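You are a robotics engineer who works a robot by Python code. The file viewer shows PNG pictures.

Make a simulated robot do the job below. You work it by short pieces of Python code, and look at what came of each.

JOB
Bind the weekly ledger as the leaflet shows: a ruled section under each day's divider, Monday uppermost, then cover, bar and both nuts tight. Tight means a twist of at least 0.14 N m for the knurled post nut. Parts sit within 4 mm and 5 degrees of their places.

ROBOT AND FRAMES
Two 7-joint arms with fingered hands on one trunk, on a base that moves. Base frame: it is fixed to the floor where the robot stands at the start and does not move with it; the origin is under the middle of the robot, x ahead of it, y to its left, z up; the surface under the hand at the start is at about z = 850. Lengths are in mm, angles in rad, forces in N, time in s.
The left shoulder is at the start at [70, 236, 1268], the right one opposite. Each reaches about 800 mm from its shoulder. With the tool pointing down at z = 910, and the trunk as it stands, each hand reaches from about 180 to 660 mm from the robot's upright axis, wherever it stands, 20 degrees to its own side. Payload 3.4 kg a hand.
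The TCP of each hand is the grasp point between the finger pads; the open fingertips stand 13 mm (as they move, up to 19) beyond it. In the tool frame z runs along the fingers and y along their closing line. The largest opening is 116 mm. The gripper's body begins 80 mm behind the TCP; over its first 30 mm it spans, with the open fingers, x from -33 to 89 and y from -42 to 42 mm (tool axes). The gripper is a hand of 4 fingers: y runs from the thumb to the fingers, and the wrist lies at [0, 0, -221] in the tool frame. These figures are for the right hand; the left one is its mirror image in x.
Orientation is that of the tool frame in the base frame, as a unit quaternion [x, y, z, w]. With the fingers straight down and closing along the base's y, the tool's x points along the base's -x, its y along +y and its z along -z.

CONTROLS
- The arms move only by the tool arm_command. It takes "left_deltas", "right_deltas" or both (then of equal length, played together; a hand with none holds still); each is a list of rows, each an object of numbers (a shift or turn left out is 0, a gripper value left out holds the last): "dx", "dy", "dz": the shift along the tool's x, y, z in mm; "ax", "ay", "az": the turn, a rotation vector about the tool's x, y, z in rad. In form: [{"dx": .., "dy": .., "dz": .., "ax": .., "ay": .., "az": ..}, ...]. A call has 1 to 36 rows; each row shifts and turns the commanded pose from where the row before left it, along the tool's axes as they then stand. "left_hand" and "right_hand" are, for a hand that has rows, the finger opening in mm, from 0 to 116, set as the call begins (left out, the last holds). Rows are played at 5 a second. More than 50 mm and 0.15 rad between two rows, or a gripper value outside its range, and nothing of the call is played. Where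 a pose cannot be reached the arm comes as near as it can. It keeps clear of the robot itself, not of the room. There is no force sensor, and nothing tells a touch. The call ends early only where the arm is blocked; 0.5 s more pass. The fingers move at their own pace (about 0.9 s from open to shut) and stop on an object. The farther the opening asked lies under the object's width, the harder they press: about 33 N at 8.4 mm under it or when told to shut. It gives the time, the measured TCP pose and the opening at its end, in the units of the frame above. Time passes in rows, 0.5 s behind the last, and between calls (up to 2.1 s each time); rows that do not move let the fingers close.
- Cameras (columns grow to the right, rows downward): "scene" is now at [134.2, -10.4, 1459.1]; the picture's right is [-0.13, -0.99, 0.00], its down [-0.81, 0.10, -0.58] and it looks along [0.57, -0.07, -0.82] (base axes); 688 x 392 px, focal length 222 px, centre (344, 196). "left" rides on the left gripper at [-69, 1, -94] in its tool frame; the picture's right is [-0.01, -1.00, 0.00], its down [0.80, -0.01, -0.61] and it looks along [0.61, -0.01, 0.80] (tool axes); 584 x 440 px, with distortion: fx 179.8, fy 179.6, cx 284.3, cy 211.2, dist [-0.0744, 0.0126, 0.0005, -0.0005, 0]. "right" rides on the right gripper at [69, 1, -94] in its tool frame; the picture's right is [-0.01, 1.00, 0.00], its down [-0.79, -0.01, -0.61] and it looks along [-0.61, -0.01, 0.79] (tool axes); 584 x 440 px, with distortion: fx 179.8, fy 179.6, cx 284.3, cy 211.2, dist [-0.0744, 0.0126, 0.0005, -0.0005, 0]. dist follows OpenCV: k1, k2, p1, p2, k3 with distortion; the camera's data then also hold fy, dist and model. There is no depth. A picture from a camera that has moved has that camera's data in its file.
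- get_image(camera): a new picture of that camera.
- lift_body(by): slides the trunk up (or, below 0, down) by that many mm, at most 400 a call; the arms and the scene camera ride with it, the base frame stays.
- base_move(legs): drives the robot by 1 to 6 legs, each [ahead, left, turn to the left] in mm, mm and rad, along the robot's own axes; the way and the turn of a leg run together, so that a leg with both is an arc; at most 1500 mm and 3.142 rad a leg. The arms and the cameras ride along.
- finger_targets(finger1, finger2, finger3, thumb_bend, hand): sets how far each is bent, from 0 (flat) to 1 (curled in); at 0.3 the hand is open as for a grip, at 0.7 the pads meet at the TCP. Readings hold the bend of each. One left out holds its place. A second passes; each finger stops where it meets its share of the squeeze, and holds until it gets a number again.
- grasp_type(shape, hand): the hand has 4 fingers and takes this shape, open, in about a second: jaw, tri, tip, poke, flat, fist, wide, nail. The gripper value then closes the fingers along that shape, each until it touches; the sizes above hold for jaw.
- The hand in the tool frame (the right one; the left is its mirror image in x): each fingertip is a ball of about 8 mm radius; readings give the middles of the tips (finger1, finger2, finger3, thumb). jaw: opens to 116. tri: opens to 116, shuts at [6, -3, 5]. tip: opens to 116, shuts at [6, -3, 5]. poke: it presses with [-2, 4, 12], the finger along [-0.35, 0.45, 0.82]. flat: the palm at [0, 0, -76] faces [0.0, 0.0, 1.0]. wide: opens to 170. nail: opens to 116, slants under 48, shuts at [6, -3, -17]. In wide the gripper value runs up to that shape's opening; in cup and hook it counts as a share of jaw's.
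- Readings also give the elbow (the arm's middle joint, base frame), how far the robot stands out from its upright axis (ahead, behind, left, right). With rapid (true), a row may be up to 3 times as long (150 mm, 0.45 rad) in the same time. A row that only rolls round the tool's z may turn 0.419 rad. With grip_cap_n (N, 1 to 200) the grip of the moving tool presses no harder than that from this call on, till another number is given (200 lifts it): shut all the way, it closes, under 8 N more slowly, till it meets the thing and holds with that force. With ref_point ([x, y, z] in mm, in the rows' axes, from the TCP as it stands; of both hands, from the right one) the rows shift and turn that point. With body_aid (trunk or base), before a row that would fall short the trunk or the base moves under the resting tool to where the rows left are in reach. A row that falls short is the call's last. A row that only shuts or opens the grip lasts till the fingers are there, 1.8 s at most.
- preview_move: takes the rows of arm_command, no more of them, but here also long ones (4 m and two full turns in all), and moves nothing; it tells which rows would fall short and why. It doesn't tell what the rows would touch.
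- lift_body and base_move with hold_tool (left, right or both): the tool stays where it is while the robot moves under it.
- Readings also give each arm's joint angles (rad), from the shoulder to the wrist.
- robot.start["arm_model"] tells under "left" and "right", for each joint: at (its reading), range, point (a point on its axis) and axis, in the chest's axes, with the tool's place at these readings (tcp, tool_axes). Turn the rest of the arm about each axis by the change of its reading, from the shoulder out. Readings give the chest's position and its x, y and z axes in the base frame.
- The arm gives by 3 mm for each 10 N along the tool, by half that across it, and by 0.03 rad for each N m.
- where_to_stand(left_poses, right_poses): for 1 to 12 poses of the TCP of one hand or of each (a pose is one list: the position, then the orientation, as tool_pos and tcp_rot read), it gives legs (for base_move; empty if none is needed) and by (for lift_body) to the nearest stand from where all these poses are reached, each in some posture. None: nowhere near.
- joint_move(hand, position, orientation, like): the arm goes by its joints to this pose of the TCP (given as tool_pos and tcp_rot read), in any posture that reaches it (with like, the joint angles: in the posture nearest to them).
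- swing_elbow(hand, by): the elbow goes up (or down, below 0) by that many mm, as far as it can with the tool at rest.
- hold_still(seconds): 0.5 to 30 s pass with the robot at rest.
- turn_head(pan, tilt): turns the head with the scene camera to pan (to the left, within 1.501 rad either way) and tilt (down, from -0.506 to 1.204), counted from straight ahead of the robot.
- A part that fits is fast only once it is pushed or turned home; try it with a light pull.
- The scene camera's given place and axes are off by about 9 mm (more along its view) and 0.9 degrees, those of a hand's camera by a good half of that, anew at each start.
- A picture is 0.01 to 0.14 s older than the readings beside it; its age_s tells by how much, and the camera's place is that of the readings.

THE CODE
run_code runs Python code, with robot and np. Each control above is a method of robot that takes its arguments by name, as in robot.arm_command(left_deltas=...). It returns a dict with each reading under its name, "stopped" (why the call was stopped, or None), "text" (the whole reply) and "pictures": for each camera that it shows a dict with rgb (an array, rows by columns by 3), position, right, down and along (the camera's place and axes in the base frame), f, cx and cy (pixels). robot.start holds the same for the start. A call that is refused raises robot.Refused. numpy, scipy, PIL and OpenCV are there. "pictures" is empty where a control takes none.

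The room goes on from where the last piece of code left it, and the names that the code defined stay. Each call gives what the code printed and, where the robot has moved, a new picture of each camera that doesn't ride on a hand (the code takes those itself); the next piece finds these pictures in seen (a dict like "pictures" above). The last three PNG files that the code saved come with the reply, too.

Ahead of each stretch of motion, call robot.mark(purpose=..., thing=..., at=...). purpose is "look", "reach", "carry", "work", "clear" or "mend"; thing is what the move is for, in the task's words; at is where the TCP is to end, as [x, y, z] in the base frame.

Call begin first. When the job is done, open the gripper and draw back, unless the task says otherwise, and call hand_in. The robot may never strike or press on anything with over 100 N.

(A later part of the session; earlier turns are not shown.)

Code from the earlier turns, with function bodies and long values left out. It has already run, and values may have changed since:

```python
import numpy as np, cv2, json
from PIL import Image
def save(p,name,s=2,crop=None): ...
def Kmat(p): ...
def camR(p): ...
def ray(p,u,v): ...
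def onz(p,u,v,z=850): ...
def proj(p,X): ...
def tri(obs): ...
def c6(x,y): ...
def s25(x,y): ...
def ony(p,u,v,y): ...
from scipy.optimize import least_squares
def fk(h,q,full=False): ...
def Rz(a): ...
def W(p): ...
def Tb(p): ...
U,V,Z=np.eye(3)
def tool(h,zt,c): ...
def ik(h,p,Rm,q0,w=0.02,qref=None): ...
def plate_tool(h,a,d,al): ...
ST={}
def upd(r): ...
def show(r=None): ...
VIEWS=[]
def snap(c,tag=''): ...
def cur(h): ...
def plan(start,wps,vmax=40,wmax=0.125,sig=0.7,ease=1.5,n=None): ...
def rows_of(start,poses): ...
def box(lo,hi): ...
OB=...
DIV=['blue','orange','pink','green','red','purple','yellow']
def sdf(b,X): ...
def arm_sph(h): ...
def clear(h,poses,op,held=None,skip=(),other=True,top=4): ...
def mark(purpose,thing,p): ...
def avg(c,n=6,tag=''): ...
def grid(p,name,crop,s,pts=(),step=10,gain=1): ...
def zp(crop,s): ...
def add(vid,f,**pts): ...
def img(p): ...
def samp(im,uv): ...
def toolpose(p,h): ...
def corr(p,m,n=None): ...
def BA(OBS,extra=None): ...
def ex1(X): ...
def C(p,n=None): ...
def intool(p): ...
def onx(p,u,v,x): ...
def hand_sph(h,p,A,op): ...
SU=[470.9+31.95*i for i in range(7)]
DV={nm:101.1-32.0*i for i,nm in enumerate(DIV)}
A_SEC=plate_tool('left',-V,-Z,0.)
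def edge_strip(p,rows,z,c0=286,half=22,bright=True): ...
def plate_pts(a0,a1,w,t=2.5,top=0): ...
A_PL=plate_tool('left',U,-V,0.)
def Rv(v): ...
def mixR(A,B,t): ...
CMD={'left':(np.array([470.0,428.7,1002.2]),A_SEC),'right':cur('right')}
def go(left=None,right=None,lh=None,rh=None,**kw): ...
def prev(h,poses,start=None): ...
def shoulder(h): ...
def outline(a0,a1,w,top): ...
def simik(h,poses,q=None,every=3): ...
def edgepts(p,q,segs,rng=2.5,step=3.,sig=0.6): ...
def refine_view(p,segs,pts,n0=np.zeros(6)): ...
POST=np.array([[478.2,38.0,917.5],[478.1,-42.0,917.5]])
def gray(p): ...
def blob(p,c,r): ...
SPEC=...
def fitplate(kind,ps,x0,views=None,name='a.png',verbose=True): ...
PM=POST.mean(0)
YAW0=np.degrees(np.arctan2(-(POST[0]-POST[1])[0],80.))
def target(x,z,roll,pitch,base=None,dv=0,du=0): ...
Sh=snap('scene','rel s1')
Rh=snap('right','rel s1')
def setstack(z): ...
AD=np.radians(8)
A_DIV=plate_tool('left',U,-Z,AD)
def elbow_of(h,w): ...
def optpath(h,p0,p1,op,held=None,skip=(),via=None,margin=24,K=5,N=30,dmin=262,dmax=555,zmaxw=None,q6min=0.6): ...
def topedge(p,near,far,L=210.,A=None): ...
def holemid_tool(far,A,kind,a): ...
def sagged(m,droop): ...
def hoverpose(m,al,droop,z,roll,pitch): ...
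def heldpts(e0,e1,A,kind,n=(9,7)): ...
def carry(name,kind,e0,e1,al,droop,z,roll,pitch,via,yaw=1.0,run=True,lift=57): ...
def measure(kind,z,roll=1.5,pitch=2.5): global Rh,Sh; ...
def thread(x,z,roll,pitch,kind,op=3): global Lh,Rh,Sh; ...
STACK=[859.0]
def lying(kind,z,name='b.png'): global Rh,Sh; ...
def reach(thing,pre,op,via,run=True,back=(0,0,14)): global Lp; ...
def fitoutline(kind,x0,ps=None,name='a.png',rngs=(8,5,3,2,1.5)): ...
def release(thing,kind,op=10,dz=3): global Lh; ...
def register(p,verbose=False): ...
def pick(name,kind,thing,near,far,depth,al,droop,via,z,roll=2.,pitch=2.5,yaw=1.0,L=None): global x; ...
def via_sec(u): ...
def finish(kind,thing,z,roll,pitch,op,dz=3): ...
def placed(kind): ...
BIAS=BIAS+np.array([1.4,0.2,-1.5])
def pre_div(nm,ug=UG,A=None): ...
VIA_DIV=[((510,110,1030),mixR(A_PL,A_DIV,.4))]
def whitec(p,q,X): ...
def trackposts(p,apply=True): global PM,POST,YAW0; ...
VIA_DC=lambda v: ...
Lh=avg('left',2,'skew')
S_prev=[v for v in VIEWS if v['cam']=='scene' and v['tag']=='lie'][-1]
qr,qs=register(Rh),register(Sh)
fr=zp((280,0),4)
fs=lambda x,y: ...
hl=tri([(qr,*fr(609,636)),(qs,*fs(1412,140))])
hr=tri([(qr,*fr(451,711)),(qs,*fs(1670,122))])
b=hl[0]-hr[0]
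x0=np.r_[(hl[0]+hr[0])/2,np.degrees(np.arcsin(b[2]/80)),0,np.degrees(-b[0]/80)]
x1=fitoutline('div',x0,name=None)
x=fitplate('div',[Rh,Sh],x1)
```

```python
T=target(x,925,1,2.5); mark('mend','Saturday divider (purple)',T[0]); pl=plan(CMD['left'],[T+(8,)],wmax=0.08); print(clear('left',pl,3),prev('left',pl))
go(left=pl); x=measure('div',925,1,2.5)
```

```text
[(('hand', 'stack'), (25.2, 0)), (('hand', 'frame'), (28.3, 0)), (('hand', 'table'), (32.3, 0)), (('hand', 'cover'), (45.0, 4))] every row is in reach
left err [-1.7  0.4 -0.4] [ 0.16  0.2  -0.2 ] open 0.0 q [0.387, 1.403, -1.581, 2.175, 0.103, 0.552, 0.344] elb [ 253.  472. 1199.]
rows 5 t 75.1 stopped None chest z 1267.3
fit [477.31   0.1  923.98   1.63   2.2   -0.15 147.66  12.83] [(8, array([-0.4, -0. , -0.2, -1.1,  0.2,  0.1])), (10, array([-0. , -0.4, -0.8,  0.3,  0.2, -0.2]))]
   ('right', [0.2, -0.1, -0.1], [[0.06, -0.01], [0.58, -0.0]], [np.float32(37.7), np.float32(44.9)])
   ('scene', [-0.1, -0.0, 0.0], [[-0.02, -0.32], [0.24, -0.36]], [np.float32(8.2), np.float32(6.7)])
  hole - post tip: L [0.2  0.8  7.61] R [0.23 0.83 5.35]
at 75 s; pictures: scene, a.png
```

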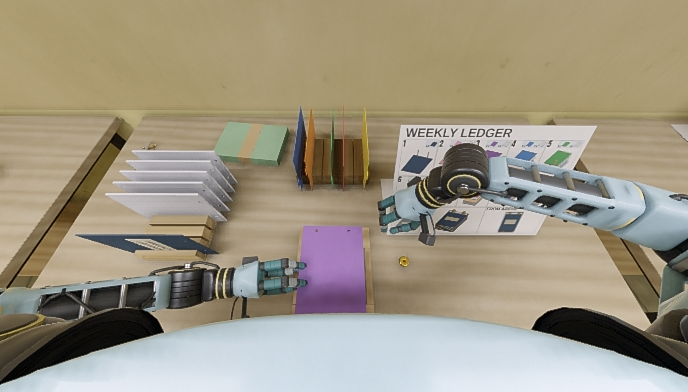

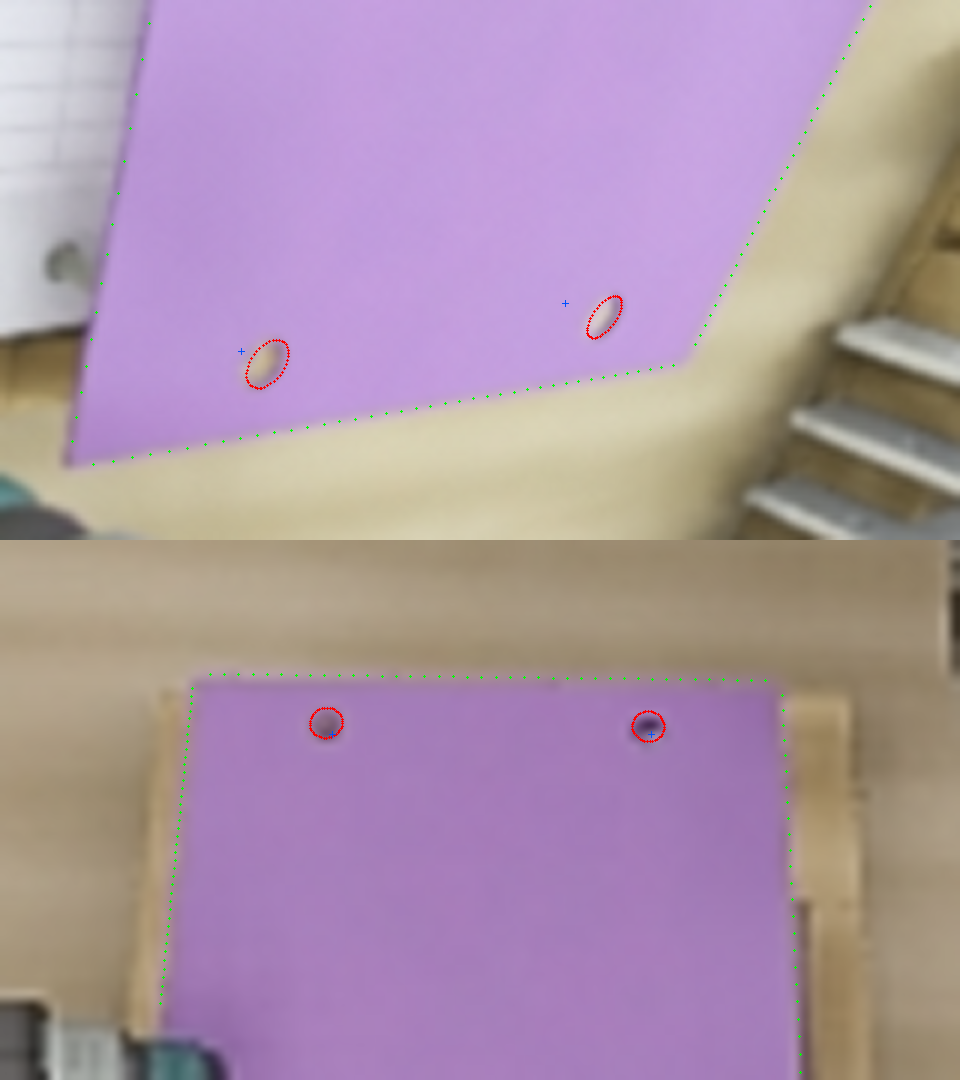

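```python
def carry(name,kind,e0,e1,al,droop,z,roll,pitch,via,yaw=1.0,run=True,lift=57):
    p,A=CMD['left']; a=(e1-e0)/np.linalg.norm(e1-e0)
    m=holemid_tool(e1,A,kind,a); H=heldpts(e0,e1,A,kind,(11,7)); HF=heldpts(e0,e1,A,kind,(40,28))
    Ah=Rv([roll,pitch,YAW0+yaw])@plate_tool('left',U,-V,al)@Rv([-droop,0,0])
    hov=(np.array([PM[0],PM[1],z])-BIAS-Ah@sagged(m,droop),Ah)
    up=(p+[0,0,lift],A); ab=(hov[0]+[0,3,13],hov[1]); extra={}; skip=[name]
    if kind=='div':
        for side,vs in(('L',[DV[k] for k in DIV if k in OB and DV[k]>DV[name]]),('R',[DV[k] for k in DIV if k in OB and DV[k]<DV[name]])):
            if vs: extra['grp'+side]=box((618,min(vs)-(1 if side=='L' else 30),850),(842,max(vs)+(30 if side=='L' else 1),1005.5))
        skip+=DIV
    else:
        us=[SU[i] for i in range(7) if 's%d'%(i+1) in OB and 's%d'%(i+1)!=name]
        if us: extra['grp']=box((min(us)-2.5,305,850),(max(us)+30,517,1005.7))
        skip+=['s%d'%i for i in range(1,8)]
    extra['posts']=box((474,-45,850),(481,42,917.5)); skip+=['postL','postR']
    OB.update(extra)
    try: mid=optpath('left',up,ab,3,H,skip=skip,via=via,K=6,N=36)
    finally:
        for k in extra: del OB[k]
    pl=plan(CMD['left'],[up+(20,)]+mid+[hov+(9,)])
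    fine=[(a_[0]*.5+b_[0]*.5,mixR(a_[1],b_[1],.5)) for a_,b_ in zip(pl[3:-4],pl[4:-3])]+pl[3:-3]
    c=clear('left',fine,3,HF,skip=(name,),top=5); t=prev('left',pl); print(len(pl),'hover',hov[0],c,t)
    if c[0][1][0]<10: t='TOO CLOSE'
    return pl,t
VIA_DC=lambda v:[((620,v,1075),A_DIV),((510,v+10,1085),mixR(A_DIV,A_PL,.1)),((450,100,1040),mixR(A_DIV,A_PL,.55))]
def pre_sec(i): return (np.array([SU[i-1]-0.4,426,1029.]),A_SEC)
VIA_SEC=[((420,200,1040),mixR(A_PL,A_SEC,.5))]
ok=finish('div','Saturday divider (purple)',902,1.6,2.5,9,dz=6); print(ok)
if ok:
    trackposts(Rh); pl=reach('ruled section 3',pre_sec(3),11,VIA_SEC)
```

```text
TCP [372.6  66.7 908.4] wrist [341.9 280.7 954.4] [(('hand', 'frame'), (11.2, 0)), (('hand', 'table'), (11.8, 0)), (('hand', 'stack'), (13.2, 0))]
left err [-2.3 -1.   0. ] [ 0.12 -0.2  -0.23] open 0.0 q [0.363, 1.342, -1.583, 2.093, 0.113, 0.574, 0.314] elb [ 257.  469. 1185.]
rows 7 t 77.0 stopped None chest z 1267.3
outline [477.5   0.2 902.    2.1   2.3   0.2] holes [[0.1, 0.9, -14.0], [0.6, 0.9, -17.0]]
left err [ 0.2  0.1 -0.7] [ 0.08 -0.06 -0.05] open 8.9 q [0.346, 1.454, -1.587, 2.086, 0.103, 0.693, 0.307] elb [ 246.  477. 1208.]
rows 4 t 78.3 stopped None chest z 1267.3
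colour steps: left, far, across [67. 65.  9.]
True
post shift [[-0.95, 1.8], [-1.31, 1.01]] [(21, 70), (26, 86)]
20 [(('hand', 's3'), (13.6, 18)), (('hand', 's4'), (16.9, 18)), (('hand', 'cover'), (27.0, 3)), (('hand', 's5'), (42.2, 18))] every row is in reach
left err [ 1.   0.6 -0.3] [-0.03  0.16 -0.1 ] open 12.3 q [0.745, 1.662, -0.845, 1.92, -1.541, 1.461, 0.281] elb [ 237.  482. 1287.]
rows 20 t 82.7 stopped None chest z 1269.6
at 83 s; pictures: scene, a.png, b.png, c.png
```

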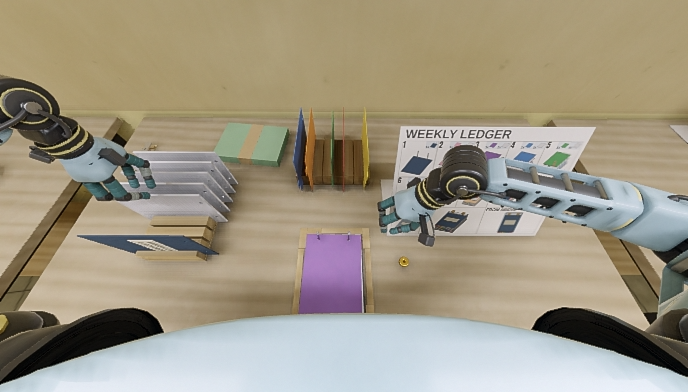

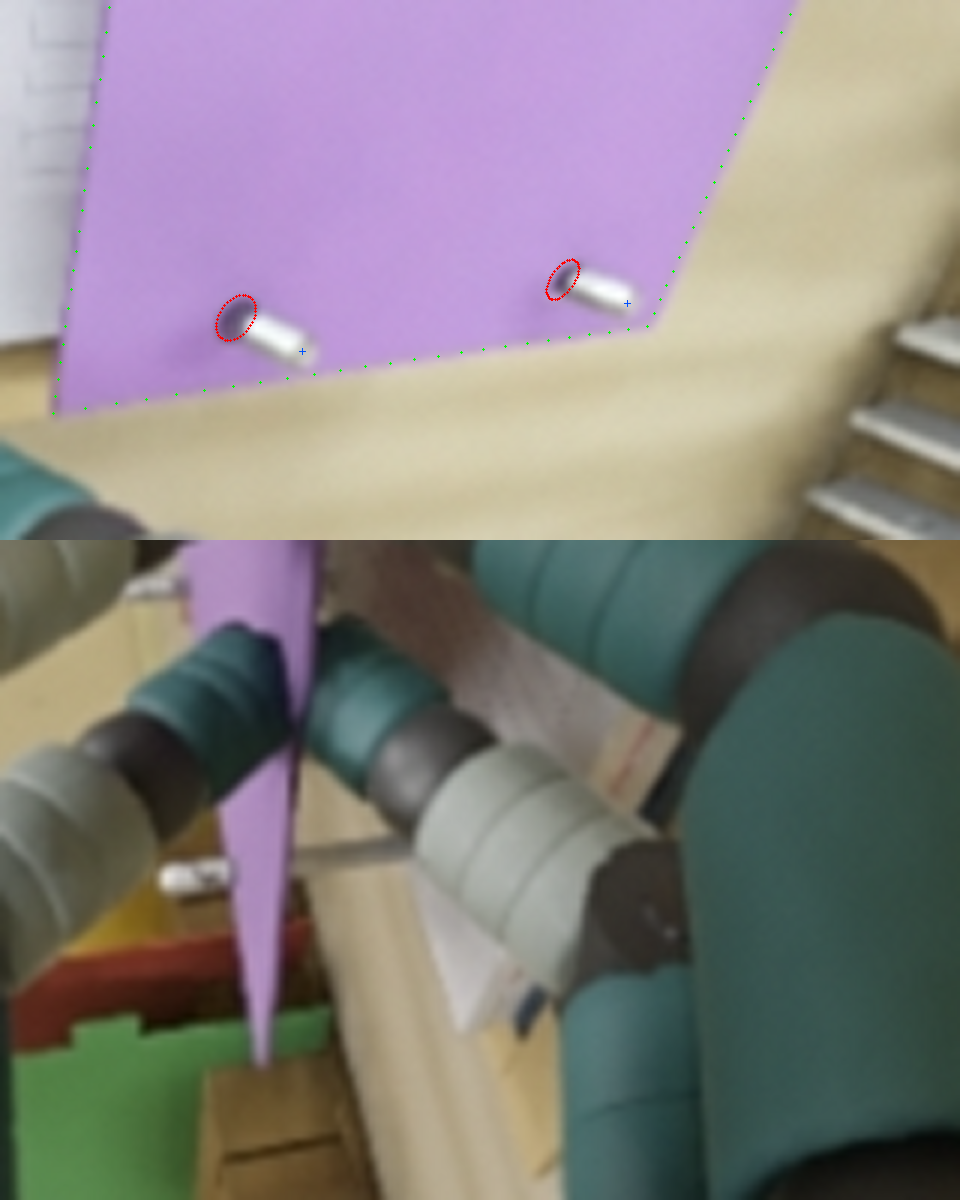

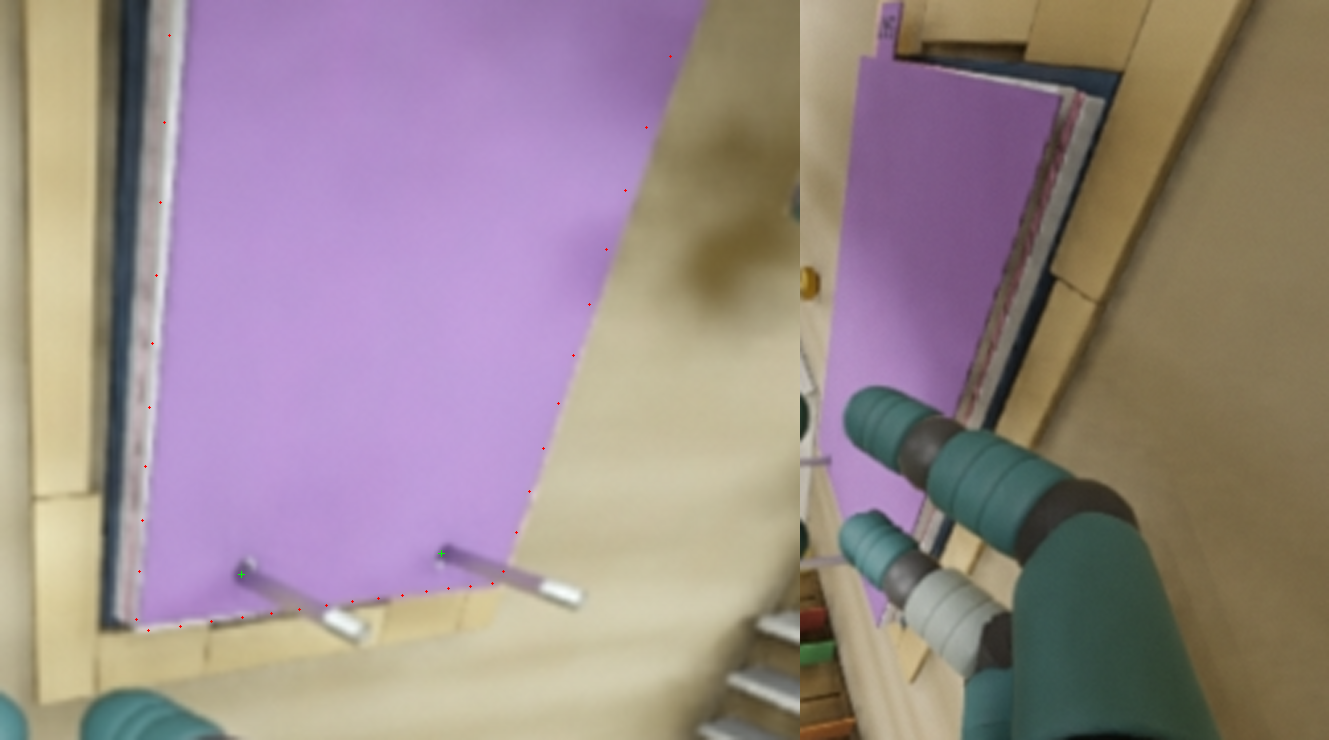

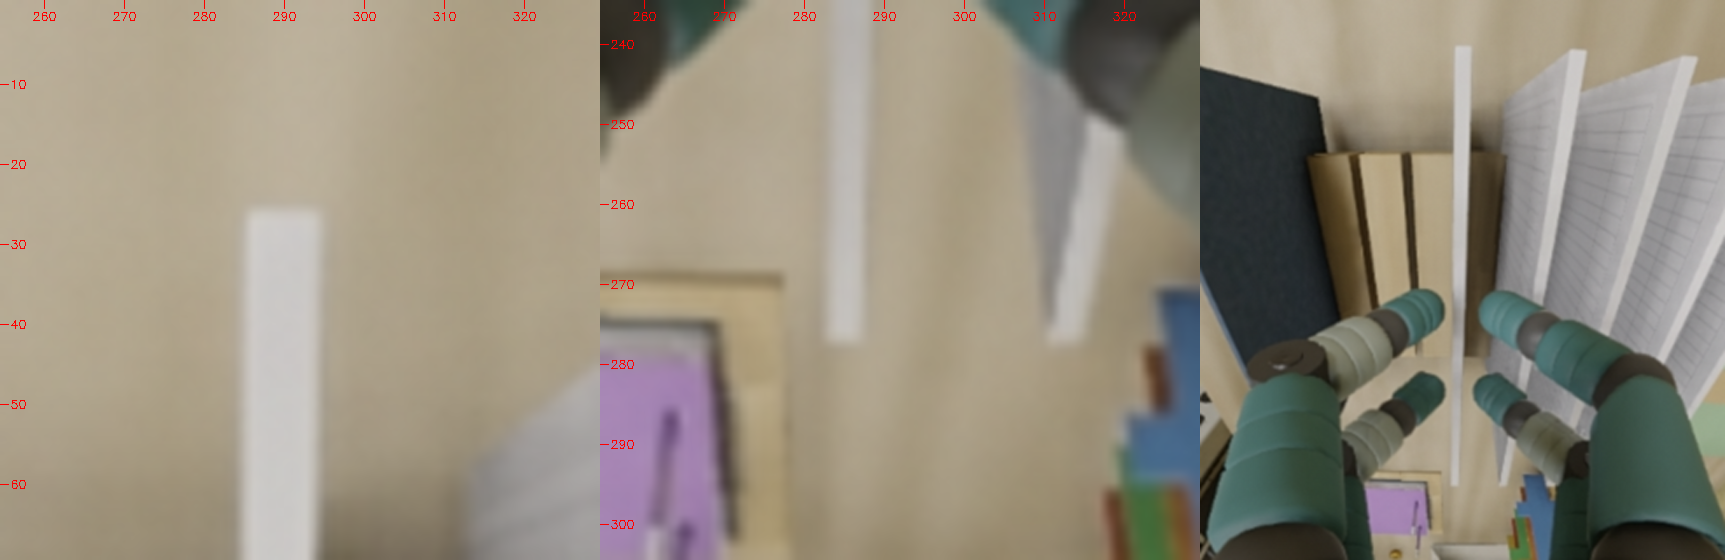

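```python
def topfit(kind,z,ps,name=None,x0=None,sides=(0,1,2)):
    """u, v, yaw of the flat top sheet at height z, by its own colour's outline"""
    qs=[register(p) for p in ps];sp=SPEC[kind];w,e=sp['W']/2,sp['e'];x=np.array(x0 or [PM[0],PM[1],0.])
    tf=lambda x,Y:np.asarray(Y,float)@Rv([0,0,x[2]]).T+[x[0],x[1],z]
    sg=np.array([((e,w-5,0),(e,w-24,0)),((e,-w+5,0),(e,-w+24,0)),((e,20,0),(e,-20,0)),((-15,w,0),(-175,w,0)),((-15,-w,0),(-175,-w,0))],float); inw=np.array([(-1,0,0)]*3+[(0,-1,0),(0,1,0)],float)
    data=[]
    for p,q in zip(ps,qs):
        for k,(a,b) in enumerate(sg):
            for t in np.linspace(0,1,5 if k<3 else 24):
                Y=a+t*(b-a); s=np.arange(12,-9,-.1); uv=proj(q,tf(x,Y+s[:,None]*inw[k]))
                if uv[:,1].min()<3 or(p['cam']=='scene' and uv[:,1].max()>311): continue
                c=samp(img(p),uv); d=np.linalg.norm(c-c[:25].mean(0),axis=1); j=np.argmax(d>18)
                if j==0: continue
                m=int(np.searchsorted(np.linalg.norm(uv[j:]-uv[j],axis=1),1.8)); hi=d[j:j+m+1].max(); j=np.argmax(d>hi/2)
                X=onz(q,*uv[j],z); data.append((k,X,1. if p['cam']=='right' else 1.6))
    def f(x): 
        return np.array([((X-[x[0],x[1],z])@Rv([0,0,x[2]])-sg[k,0])@inw[k]/s for k,X,s in data])
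    x=least_squares(f,x,loss='cauchy',f_scale=.6).x
    c=tf(x,[e-sp['L']/2,0,0]); c0=np.r_[PM[:2],z]+Rv([0,0,YAW0])@[e-sp['L']/2,0,0]
    print('top sheet: holes off',(x[:2]-PM[:2]).round(1),'yaw',round(x[2]-YAW0,2),'centre off',(c-c0)[:2].round(1),'res',np.median(np.abs(f(x))).round(2)); return x
topfit('div',STACK[-1],[Rh,Sh]); print(STACK,YAW0)
topfit('div',STACK[1],[VIEWS[43],VIEWS[42]]); topfit('sec',STACK[2],[VIEWS[52],VIEWS[51]])
def release(thing,kind,op=10,dz=3):
    global Lh
    p,A=CMD['left']; rel=[(p+[-3,1.5,0],A),(p+[-20,11,0],A),(p+[-37,23,dz*.3],A),(p+[-45,36,dz],A)]
    mark('clear',thing,rel[-1][0]); go(left=rel,lh=op); Lh=snap('left','rel')
    STACK.append(STACK[-1]+SPEC[kind]['t']); setstack(STACK[-1])
    ok=lying(kind,STACK[-1])
    if ok: topfit(kind,STACK[-1],[Rh,Sh])
    return ok
pick('s3','sec','ruled section 3',(289.8,25.5),(285.1,277.3),7,0.,4.6,via_sec(SU[2]),929)
```

```text
top sheet: holes off [-1.7  0.8] yaw -1.0 centre off [-1.7  2.4] res 0.45
[859.0, 860.2, 865.2, 866.4000000000001] -0.3298900092344397
top sheet: holes off [-0.4 -0.4] yaw -0.65 centre off [-0.4  0.6] res 0.31
top sheet: holes off [-0.2  0.8] yaw 0.16 centre off [-0.2  0.6] res 0.27
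near [ -0.1  90.8 -23.9] far [  -0.4 -119.2  -23.9] abs [ 534.3  516.8 1005.1] [ 534.   306.8 1005.1]
shift [ -0.2   0.  -26.9] slant 0.09
left err [ 0.3 -0.1 -1.8] [-0.03  0.16 -0.1 ] open 12.3 q [0.705, 1.648, -0.883, 1.909, -1.574, 1.388, 0.284] elb [ 244.  484. 1280.]
rows 4 t 83.9 stopped None chest z 1269.6
left err [ 1.2 -1.4  1.3] [-0.06  0.32 -0.1 ] open 3.1 q [0.707, 1.648, -0.881, 1.913, -1.574, 1.391, 0.288] elb [ 244.  484. 1280.]
rows 1 t 86.1 stopped None chest z 1269.6
[[-19.8, 6.8, 4.0], [19.2, 7.0, 4.4], [19.1, -7.3, 4.4], [-18.7, -6.6, 3.1]]
24 hover [372.49  66.95 935.66] [(('held', 'srack'), (16.9, 17)), (('hand', 'cover'), (18.8, 15)), (('held', 'cover'), (19.3, 6)), (('held', 's4'), (27.3, 0)), (('held', 'postR'), (45.1, 34))] every row is in reach
left err [ 0.  -0.6 -0.4] [ 0.3   0.06 -0.31] open 3.2 q [0.318, 1.236, -1.478, 1.918, -0.003, 0.92, 0.45] elb [ 262.  454. 1158.]
rows 24 t 91.8 stopped None chest z 1270.5
fit [478.08  -3.99 932.3    1.75   2.71  -0.22 147.88  12.94] [(8, array([-0.3, -0.1, -0.2, -0.7,  0.2, -0.4])), (9, array([ 0.2, -0.6,  1.6,  0.2, -0.1, -0.2]))]
   ('right', [0.4, -0.1, 0.0], [[0.03, -0.03], [0.05, 0.02]], [np.float32(28.9), np.float32(39.4)])
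   ('scene', [-0.2, 0.0, 0.0], [[0.04, -0.52], [0.12, -0.41]], [np.float32(6.1), np.float32(6.4)])
  hole - post tip: L [ 1.01 -3.3  16.02] R [ 1.1  -3.26 13.59]
at 92 s; pictures: scene, a.png
```

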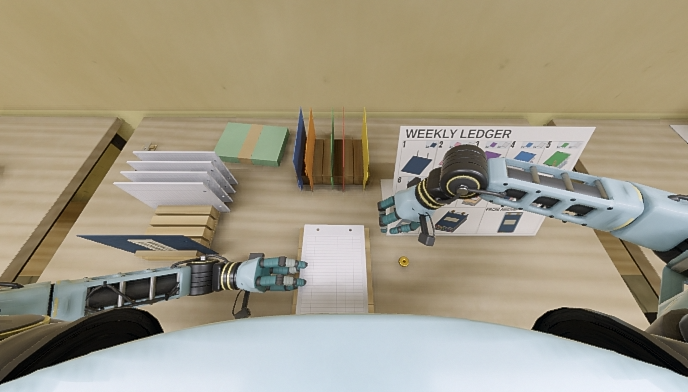

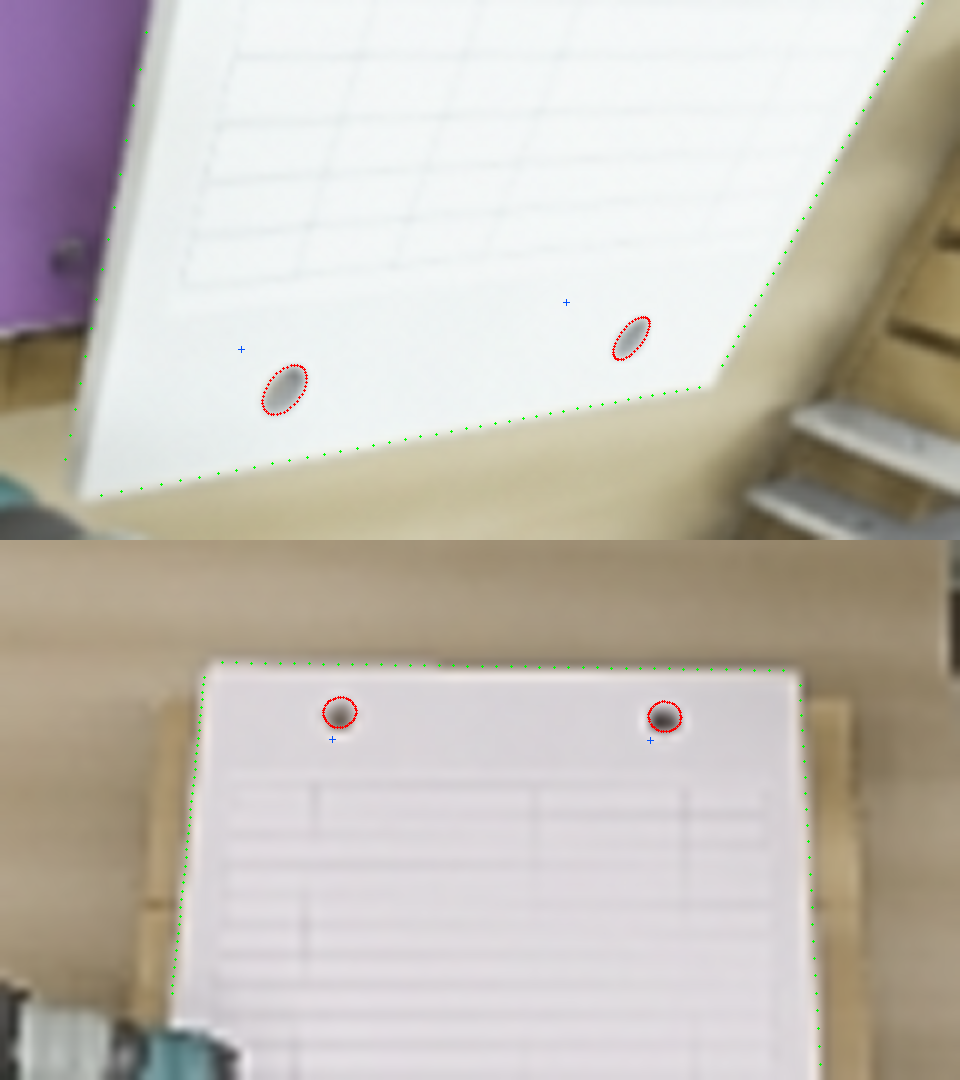

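```python
ok=finish('sec','ruled section 3',909,2.3,3.0,12); print(ok)
if ok: pl=reach('Friday divider (blue)',pre_div('blue'),8,VIA_DIV,back=(-8,0,14))
```

```text
TCP [371.6  70.4 913.6] wrist [368.8 291.3 905.8] [(('hand', 'frame'), (4.8, 0)), (('hand', 'table'), (7.1, 0)), (('hand', 'stack'), (11.5, 0))]
left err [-0.3 -1.2 -0.6] [-0.1   0.22 -0.14] open 3.1 q [0.302, 1.182, -1.485, 1.822, -0.009, 0.962, 0.438] elb [ 265.  450. 1144.]
rows 7 t 93.6 stopped None chest z 1270.5
outline [477.8  -0.  906.    3.7   3.5  -0.1] holes [[0.7, 0.6, -9.0], [0.9, 0.7, -14.1]]
left err [-1.8 -0.3 -1.1] [ 0.3   0.3  -0.14] open 12.1 q [0.206, 1.306, -1.506, 1.862, 0.003, 1.038, 0.318] elb [ 250.  462. 1174.]
rows 4 t 94.9 stopped None chest z 1270.5
colour steps: left, far, across [104. 105.   3.]
top sheet: holes off [0.5 1.2] yaw -0.09 centre off [0.5 1.3] res 0.34
True
16 [(('hand', 'blue'), (11.9, 14)), (('hand', 'orange'), (19.3, 14)), (('hand', 'cover'), (25.4, 2)), (('hand', 'table'), (41.8, 0))] every row is in reach
left err [-1.3 -2.3 -0.2] [-0.07 -0.18 -0.11] open 8.0 q [1.243, 0.468, -1.145, 1.408, -2.018, 1.682, 2.395] elb [ 472.  308. 1196.]
rows 16 t 98.7 stopped None chest z 1267.3
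at 99 s; pictures: scene, a.png, b.png, c.png
```

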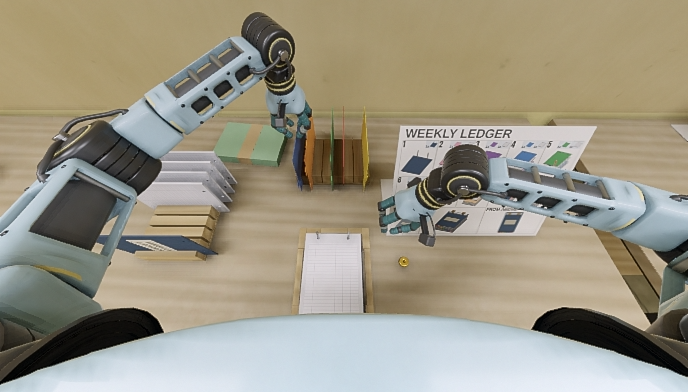

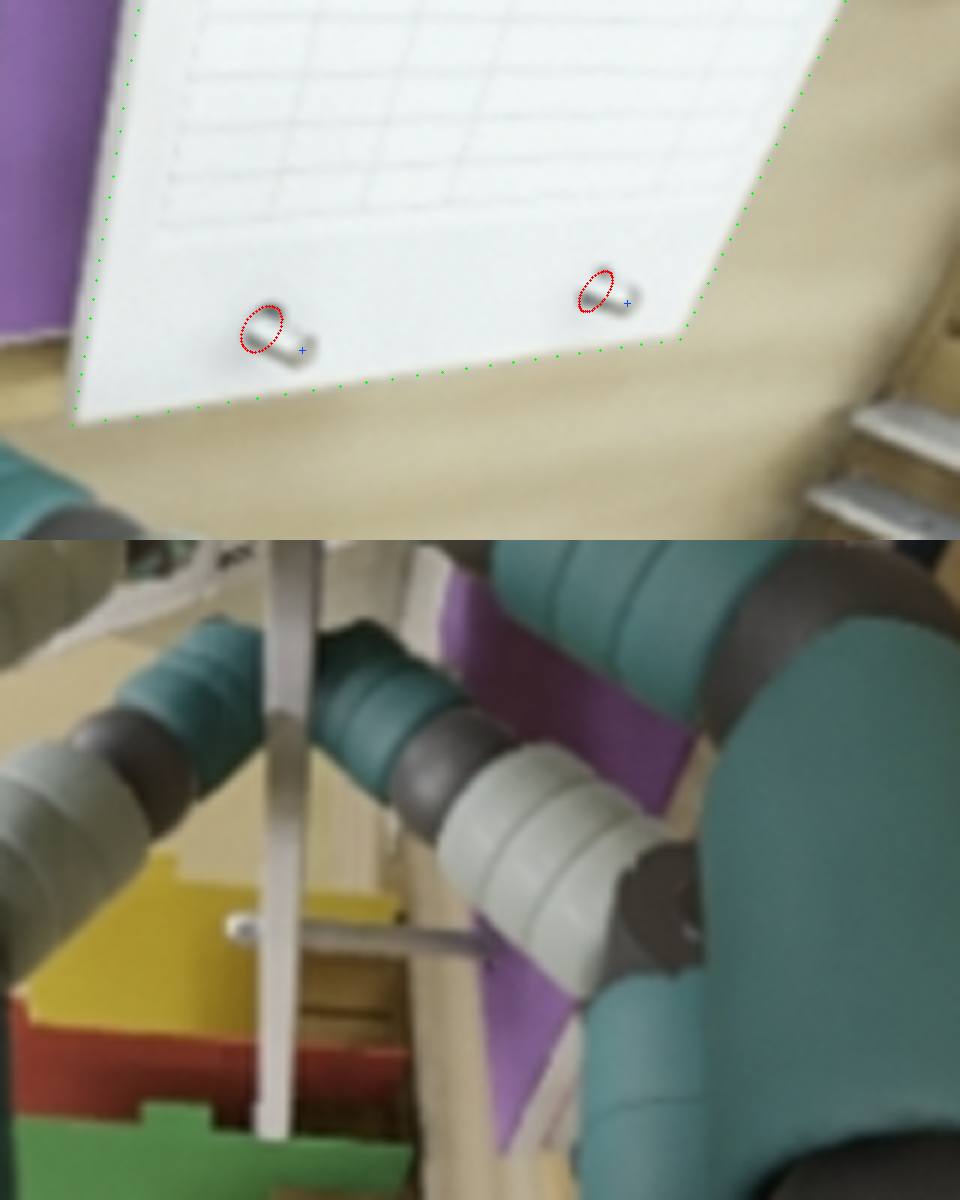

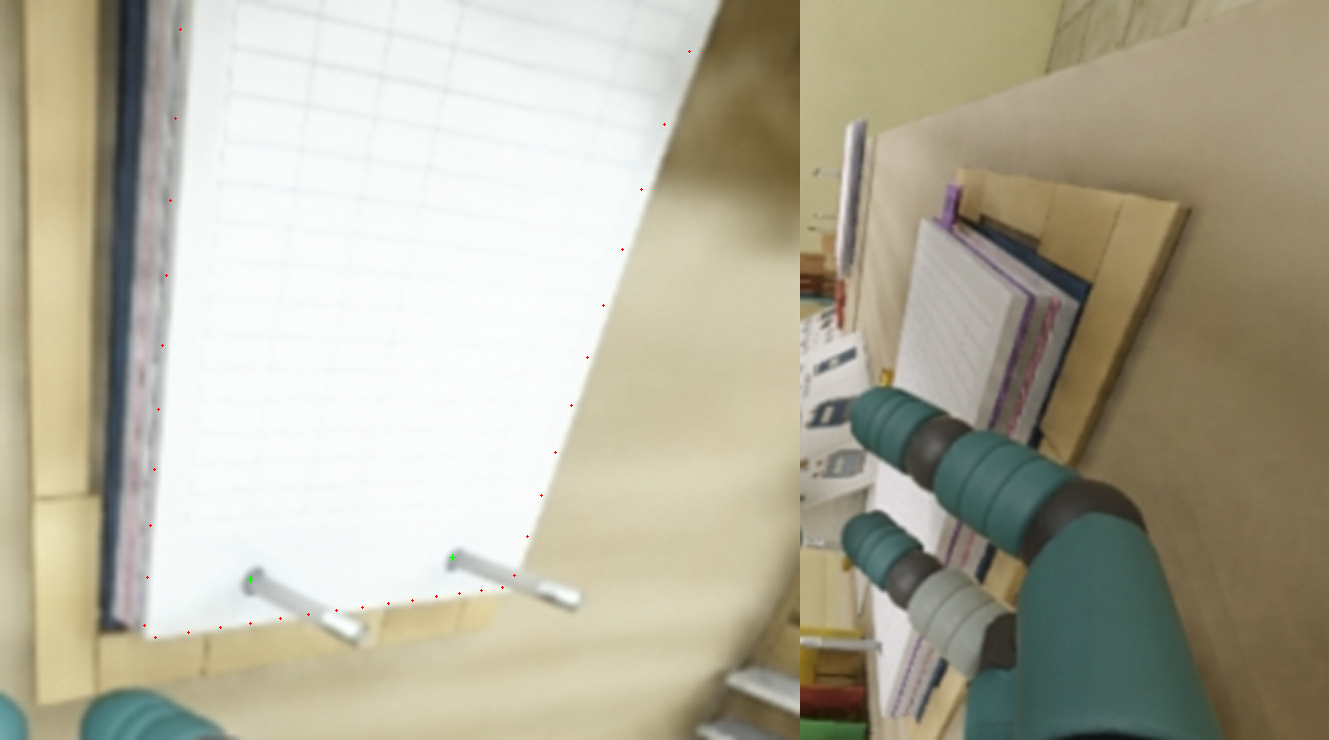

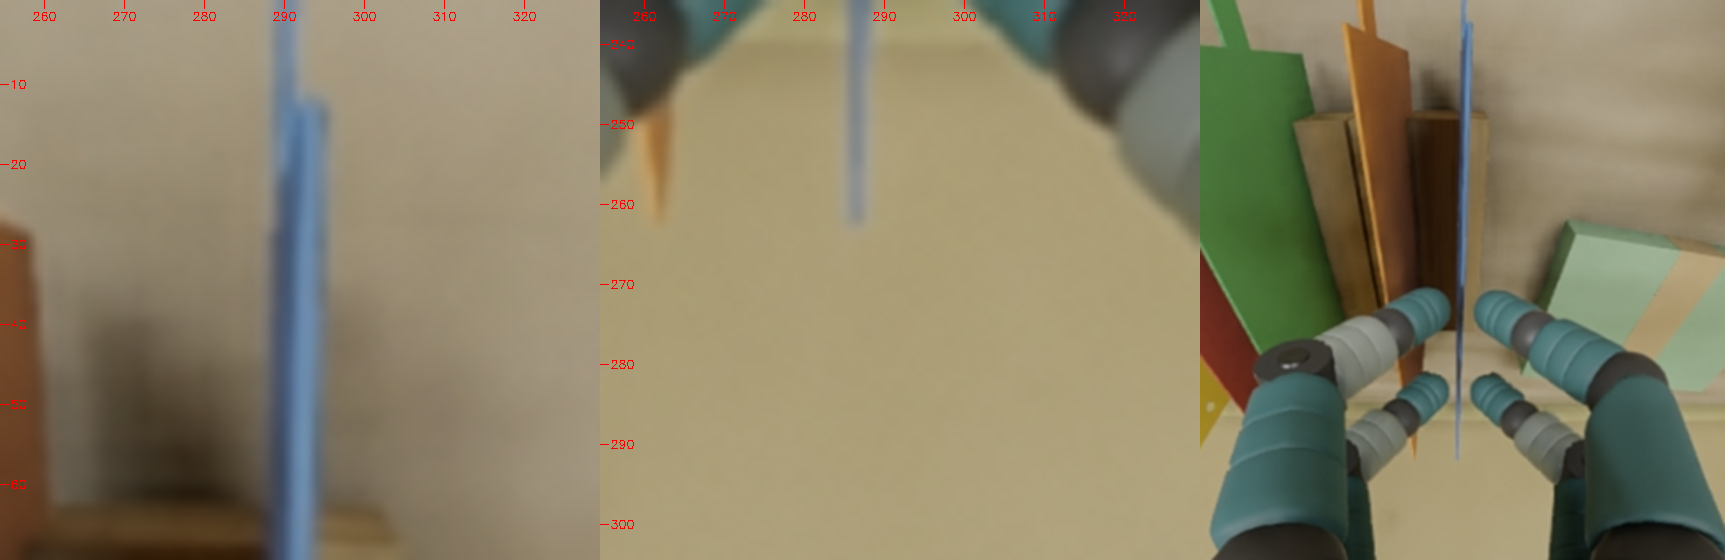

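```python
pick('blue','div','Friday divider (blue)',(293.7,12.0),(286.4,262.6),8.2,AD,3.3,VIA_DC(103),926,roll=2.,pitch=2.5)
```

```text
near [-91.4   0.8 -25.3] far [118.6   0.5 -25.3] abs [ 633.6  103.6 1004.7] [ 843.6  103.3 1004.7]
shift [  0.    0.7 -29.5] slant 0.09
left err [-1.5 -1.9  1.3] [-0.07 -0.18 -0.11] open 8.0 q [1.197, 0.468, -1.169, 1.395, -2.046, 1.625, 2.388] elb [ 470.  305. 1184.]
rows 4 t 100.0 stopped None chest z 1267.3
left err [-0.4 -2.5  0. ] [-0.08 -0.08 -0.36] open 0.0 q [1.196, 0.473, -1.168, 1.4, -2.046, 1.625, 2.388] elb [ 466.  308. 1183.]
rows 1 t 101.8 stopped None chest z 1267.3
[[-19.0, 5.3, 3.5], [19.2, 6.3, 4.1], [19.0, -5.0, 4.1], [-17.8, -5.0, 4.4]]
20 hover [373.19  65.7  934.57] [(('held', 'drack'), (17.9, 13)), (('held', 'orange'), (21.4, 19)), (('hand', 'cover'), (22.7, 11)), (('held', 'postL'), (23.2, 21)), (('held', 'postR'), (26.2, 11))] every row is in reach
left err [0.7 1.2 0.6] [ 0.37  0.09 -0.4 ] open 0.0 q [0.415, 1.279, -1.667, 1.991, 0.232, 0.838, 0.208] elb [ 265.  461. 1171.]
rows 20 t 107.0 stopped None chest z 1267.3
fit [477.62  -1.08 925.08   4.06   3.8   -0.07 147.45  12.89] [(7, array([-0.3, -0.1, -0.2, -1.6,  0.5, -0.1])), (9, array([-0.1, -0.9,  0.3,  0.6, -0. ,  0.1]))]
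   ('right', [0.2, -0.1, -0.11], [[0.04, 0.07], [0.42, -0.08]], [np.float32(35.8), np.float32(45.7)])
   ('scene', [-0.1, -0.03, -0.01], [[-0.06, -0.42], [-0.07, -0.27]], [np.float32(8.8), np.float32(7.3)])
  hole - post tip: L [ 0.52 -0.47 10.41] R [ 0.69 -0.27  4.75]
at 107 s; pictures: scene, a.png
```

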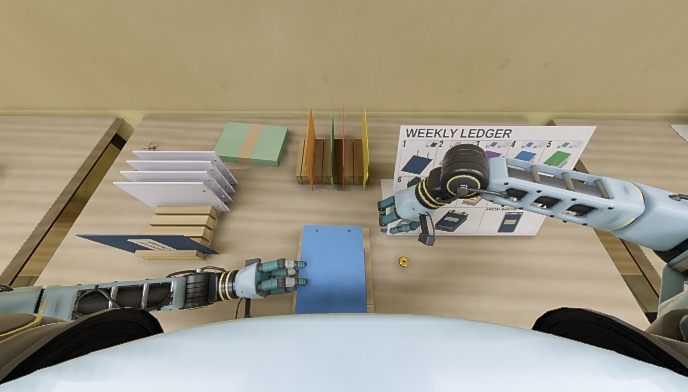

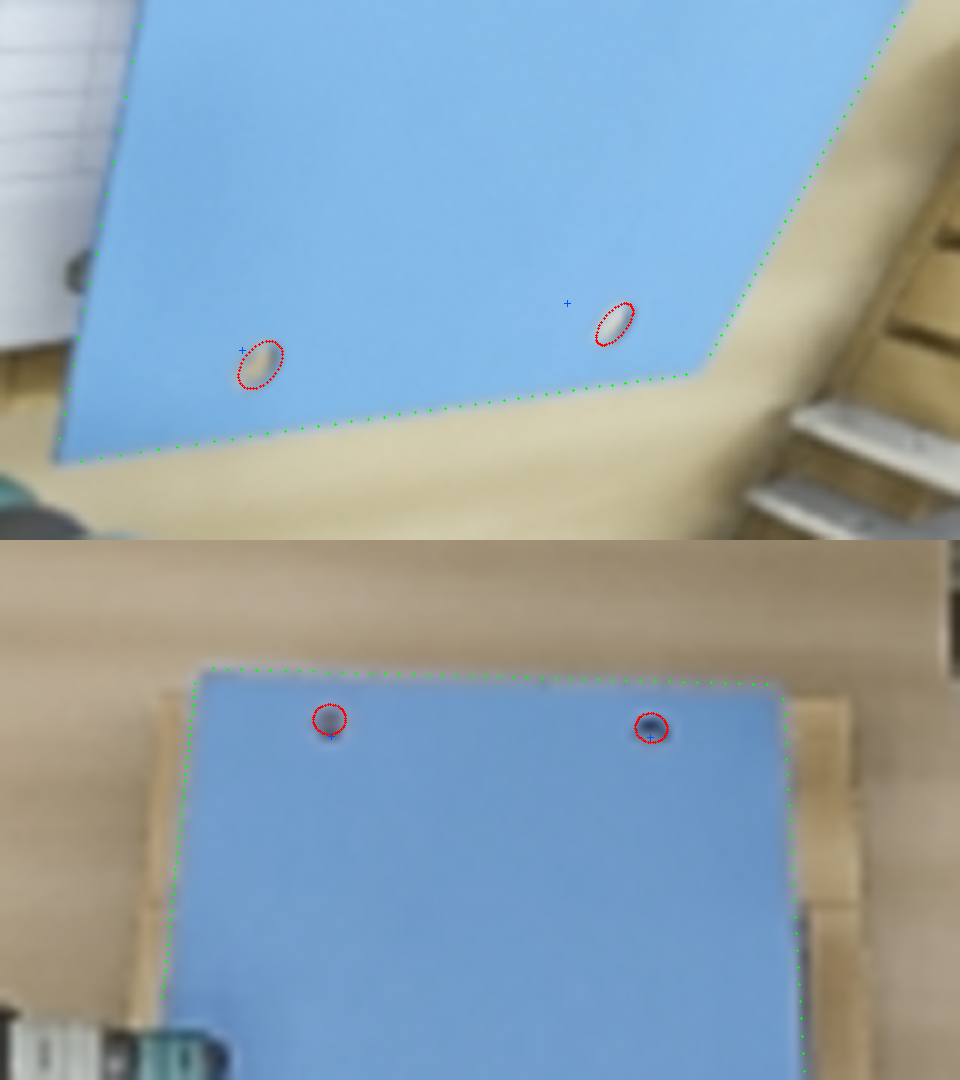

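```python
ok=finish('div','Friday divider (blue)',906,3.2,3.8,9); print(ok)
if ok:
    trackposts(Rh); pl=reach('ruled section 4',pre_sec(4),11,VIA_SEC)
```

```text
TCP [372.9  66.6 914.5] wrist [340.1 285.1 907.5] [(('hand', 'frame'), (5.2, 0)), (('hand', 'stack'), (5.2, 0)), (('hand', 'table'), (8.3, 0))]
left err [-0.1 -0.3  0.3] [ 0.17  0.29 -0.16] open 0.0 q [0.389, 1.213, -1.667, 1.89, 0.237, 0.892, 0.19] elb [ 270.  453. 1156.]
rows 6 t 108.5 stopped None chest z 1267.3
outline [476.8  -0.1 905.9   3.2   3.8   0.2] holes [[-0.5, 0.6, -9.4], [0.0, 0.7, -13.9]]
left err [-0.9  1.3  0.9] [ 0.23  0.06 -0.08] open 7.7 q [0.304, 1.325, -1.698, 1.913, 0.218, 0.997, 0.101] elb [ 249.  462. 1179.]
rows 4 t 109.8 stopped None chest z 1267.3
colour steps: left, far, across [ 99. 109.  11.]
top sheet: holes off [-1.7  0.9] yaw -0.86 centre off [-1.7  2.3] res 0.54
True
post shift [[-0.48, 2.92], [-1.02, 1.11]] [(18, 69), (29, 94)]
21 [(('hand', 's4'), (13.6, 19)), (('hand', 's5'), (16.9, 19)), (('hand', 'cover'), (25.9, 3)), (('hand', 'table'), (34.6, 0))] every row is in reach
left err [ 0.5 -0.1  0.5] [ 0.16  0.03 -0.26] open 11.7 q [0.836, 1.518, -0.859, 1.805, -1.613, 1.555, 0.271] elb [ 266.  479. 1259.]
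rows 21 t 114.6 stopped None chest z 1266.5
at 115 s; pictures: scene, a.png, b.png, c.png
```

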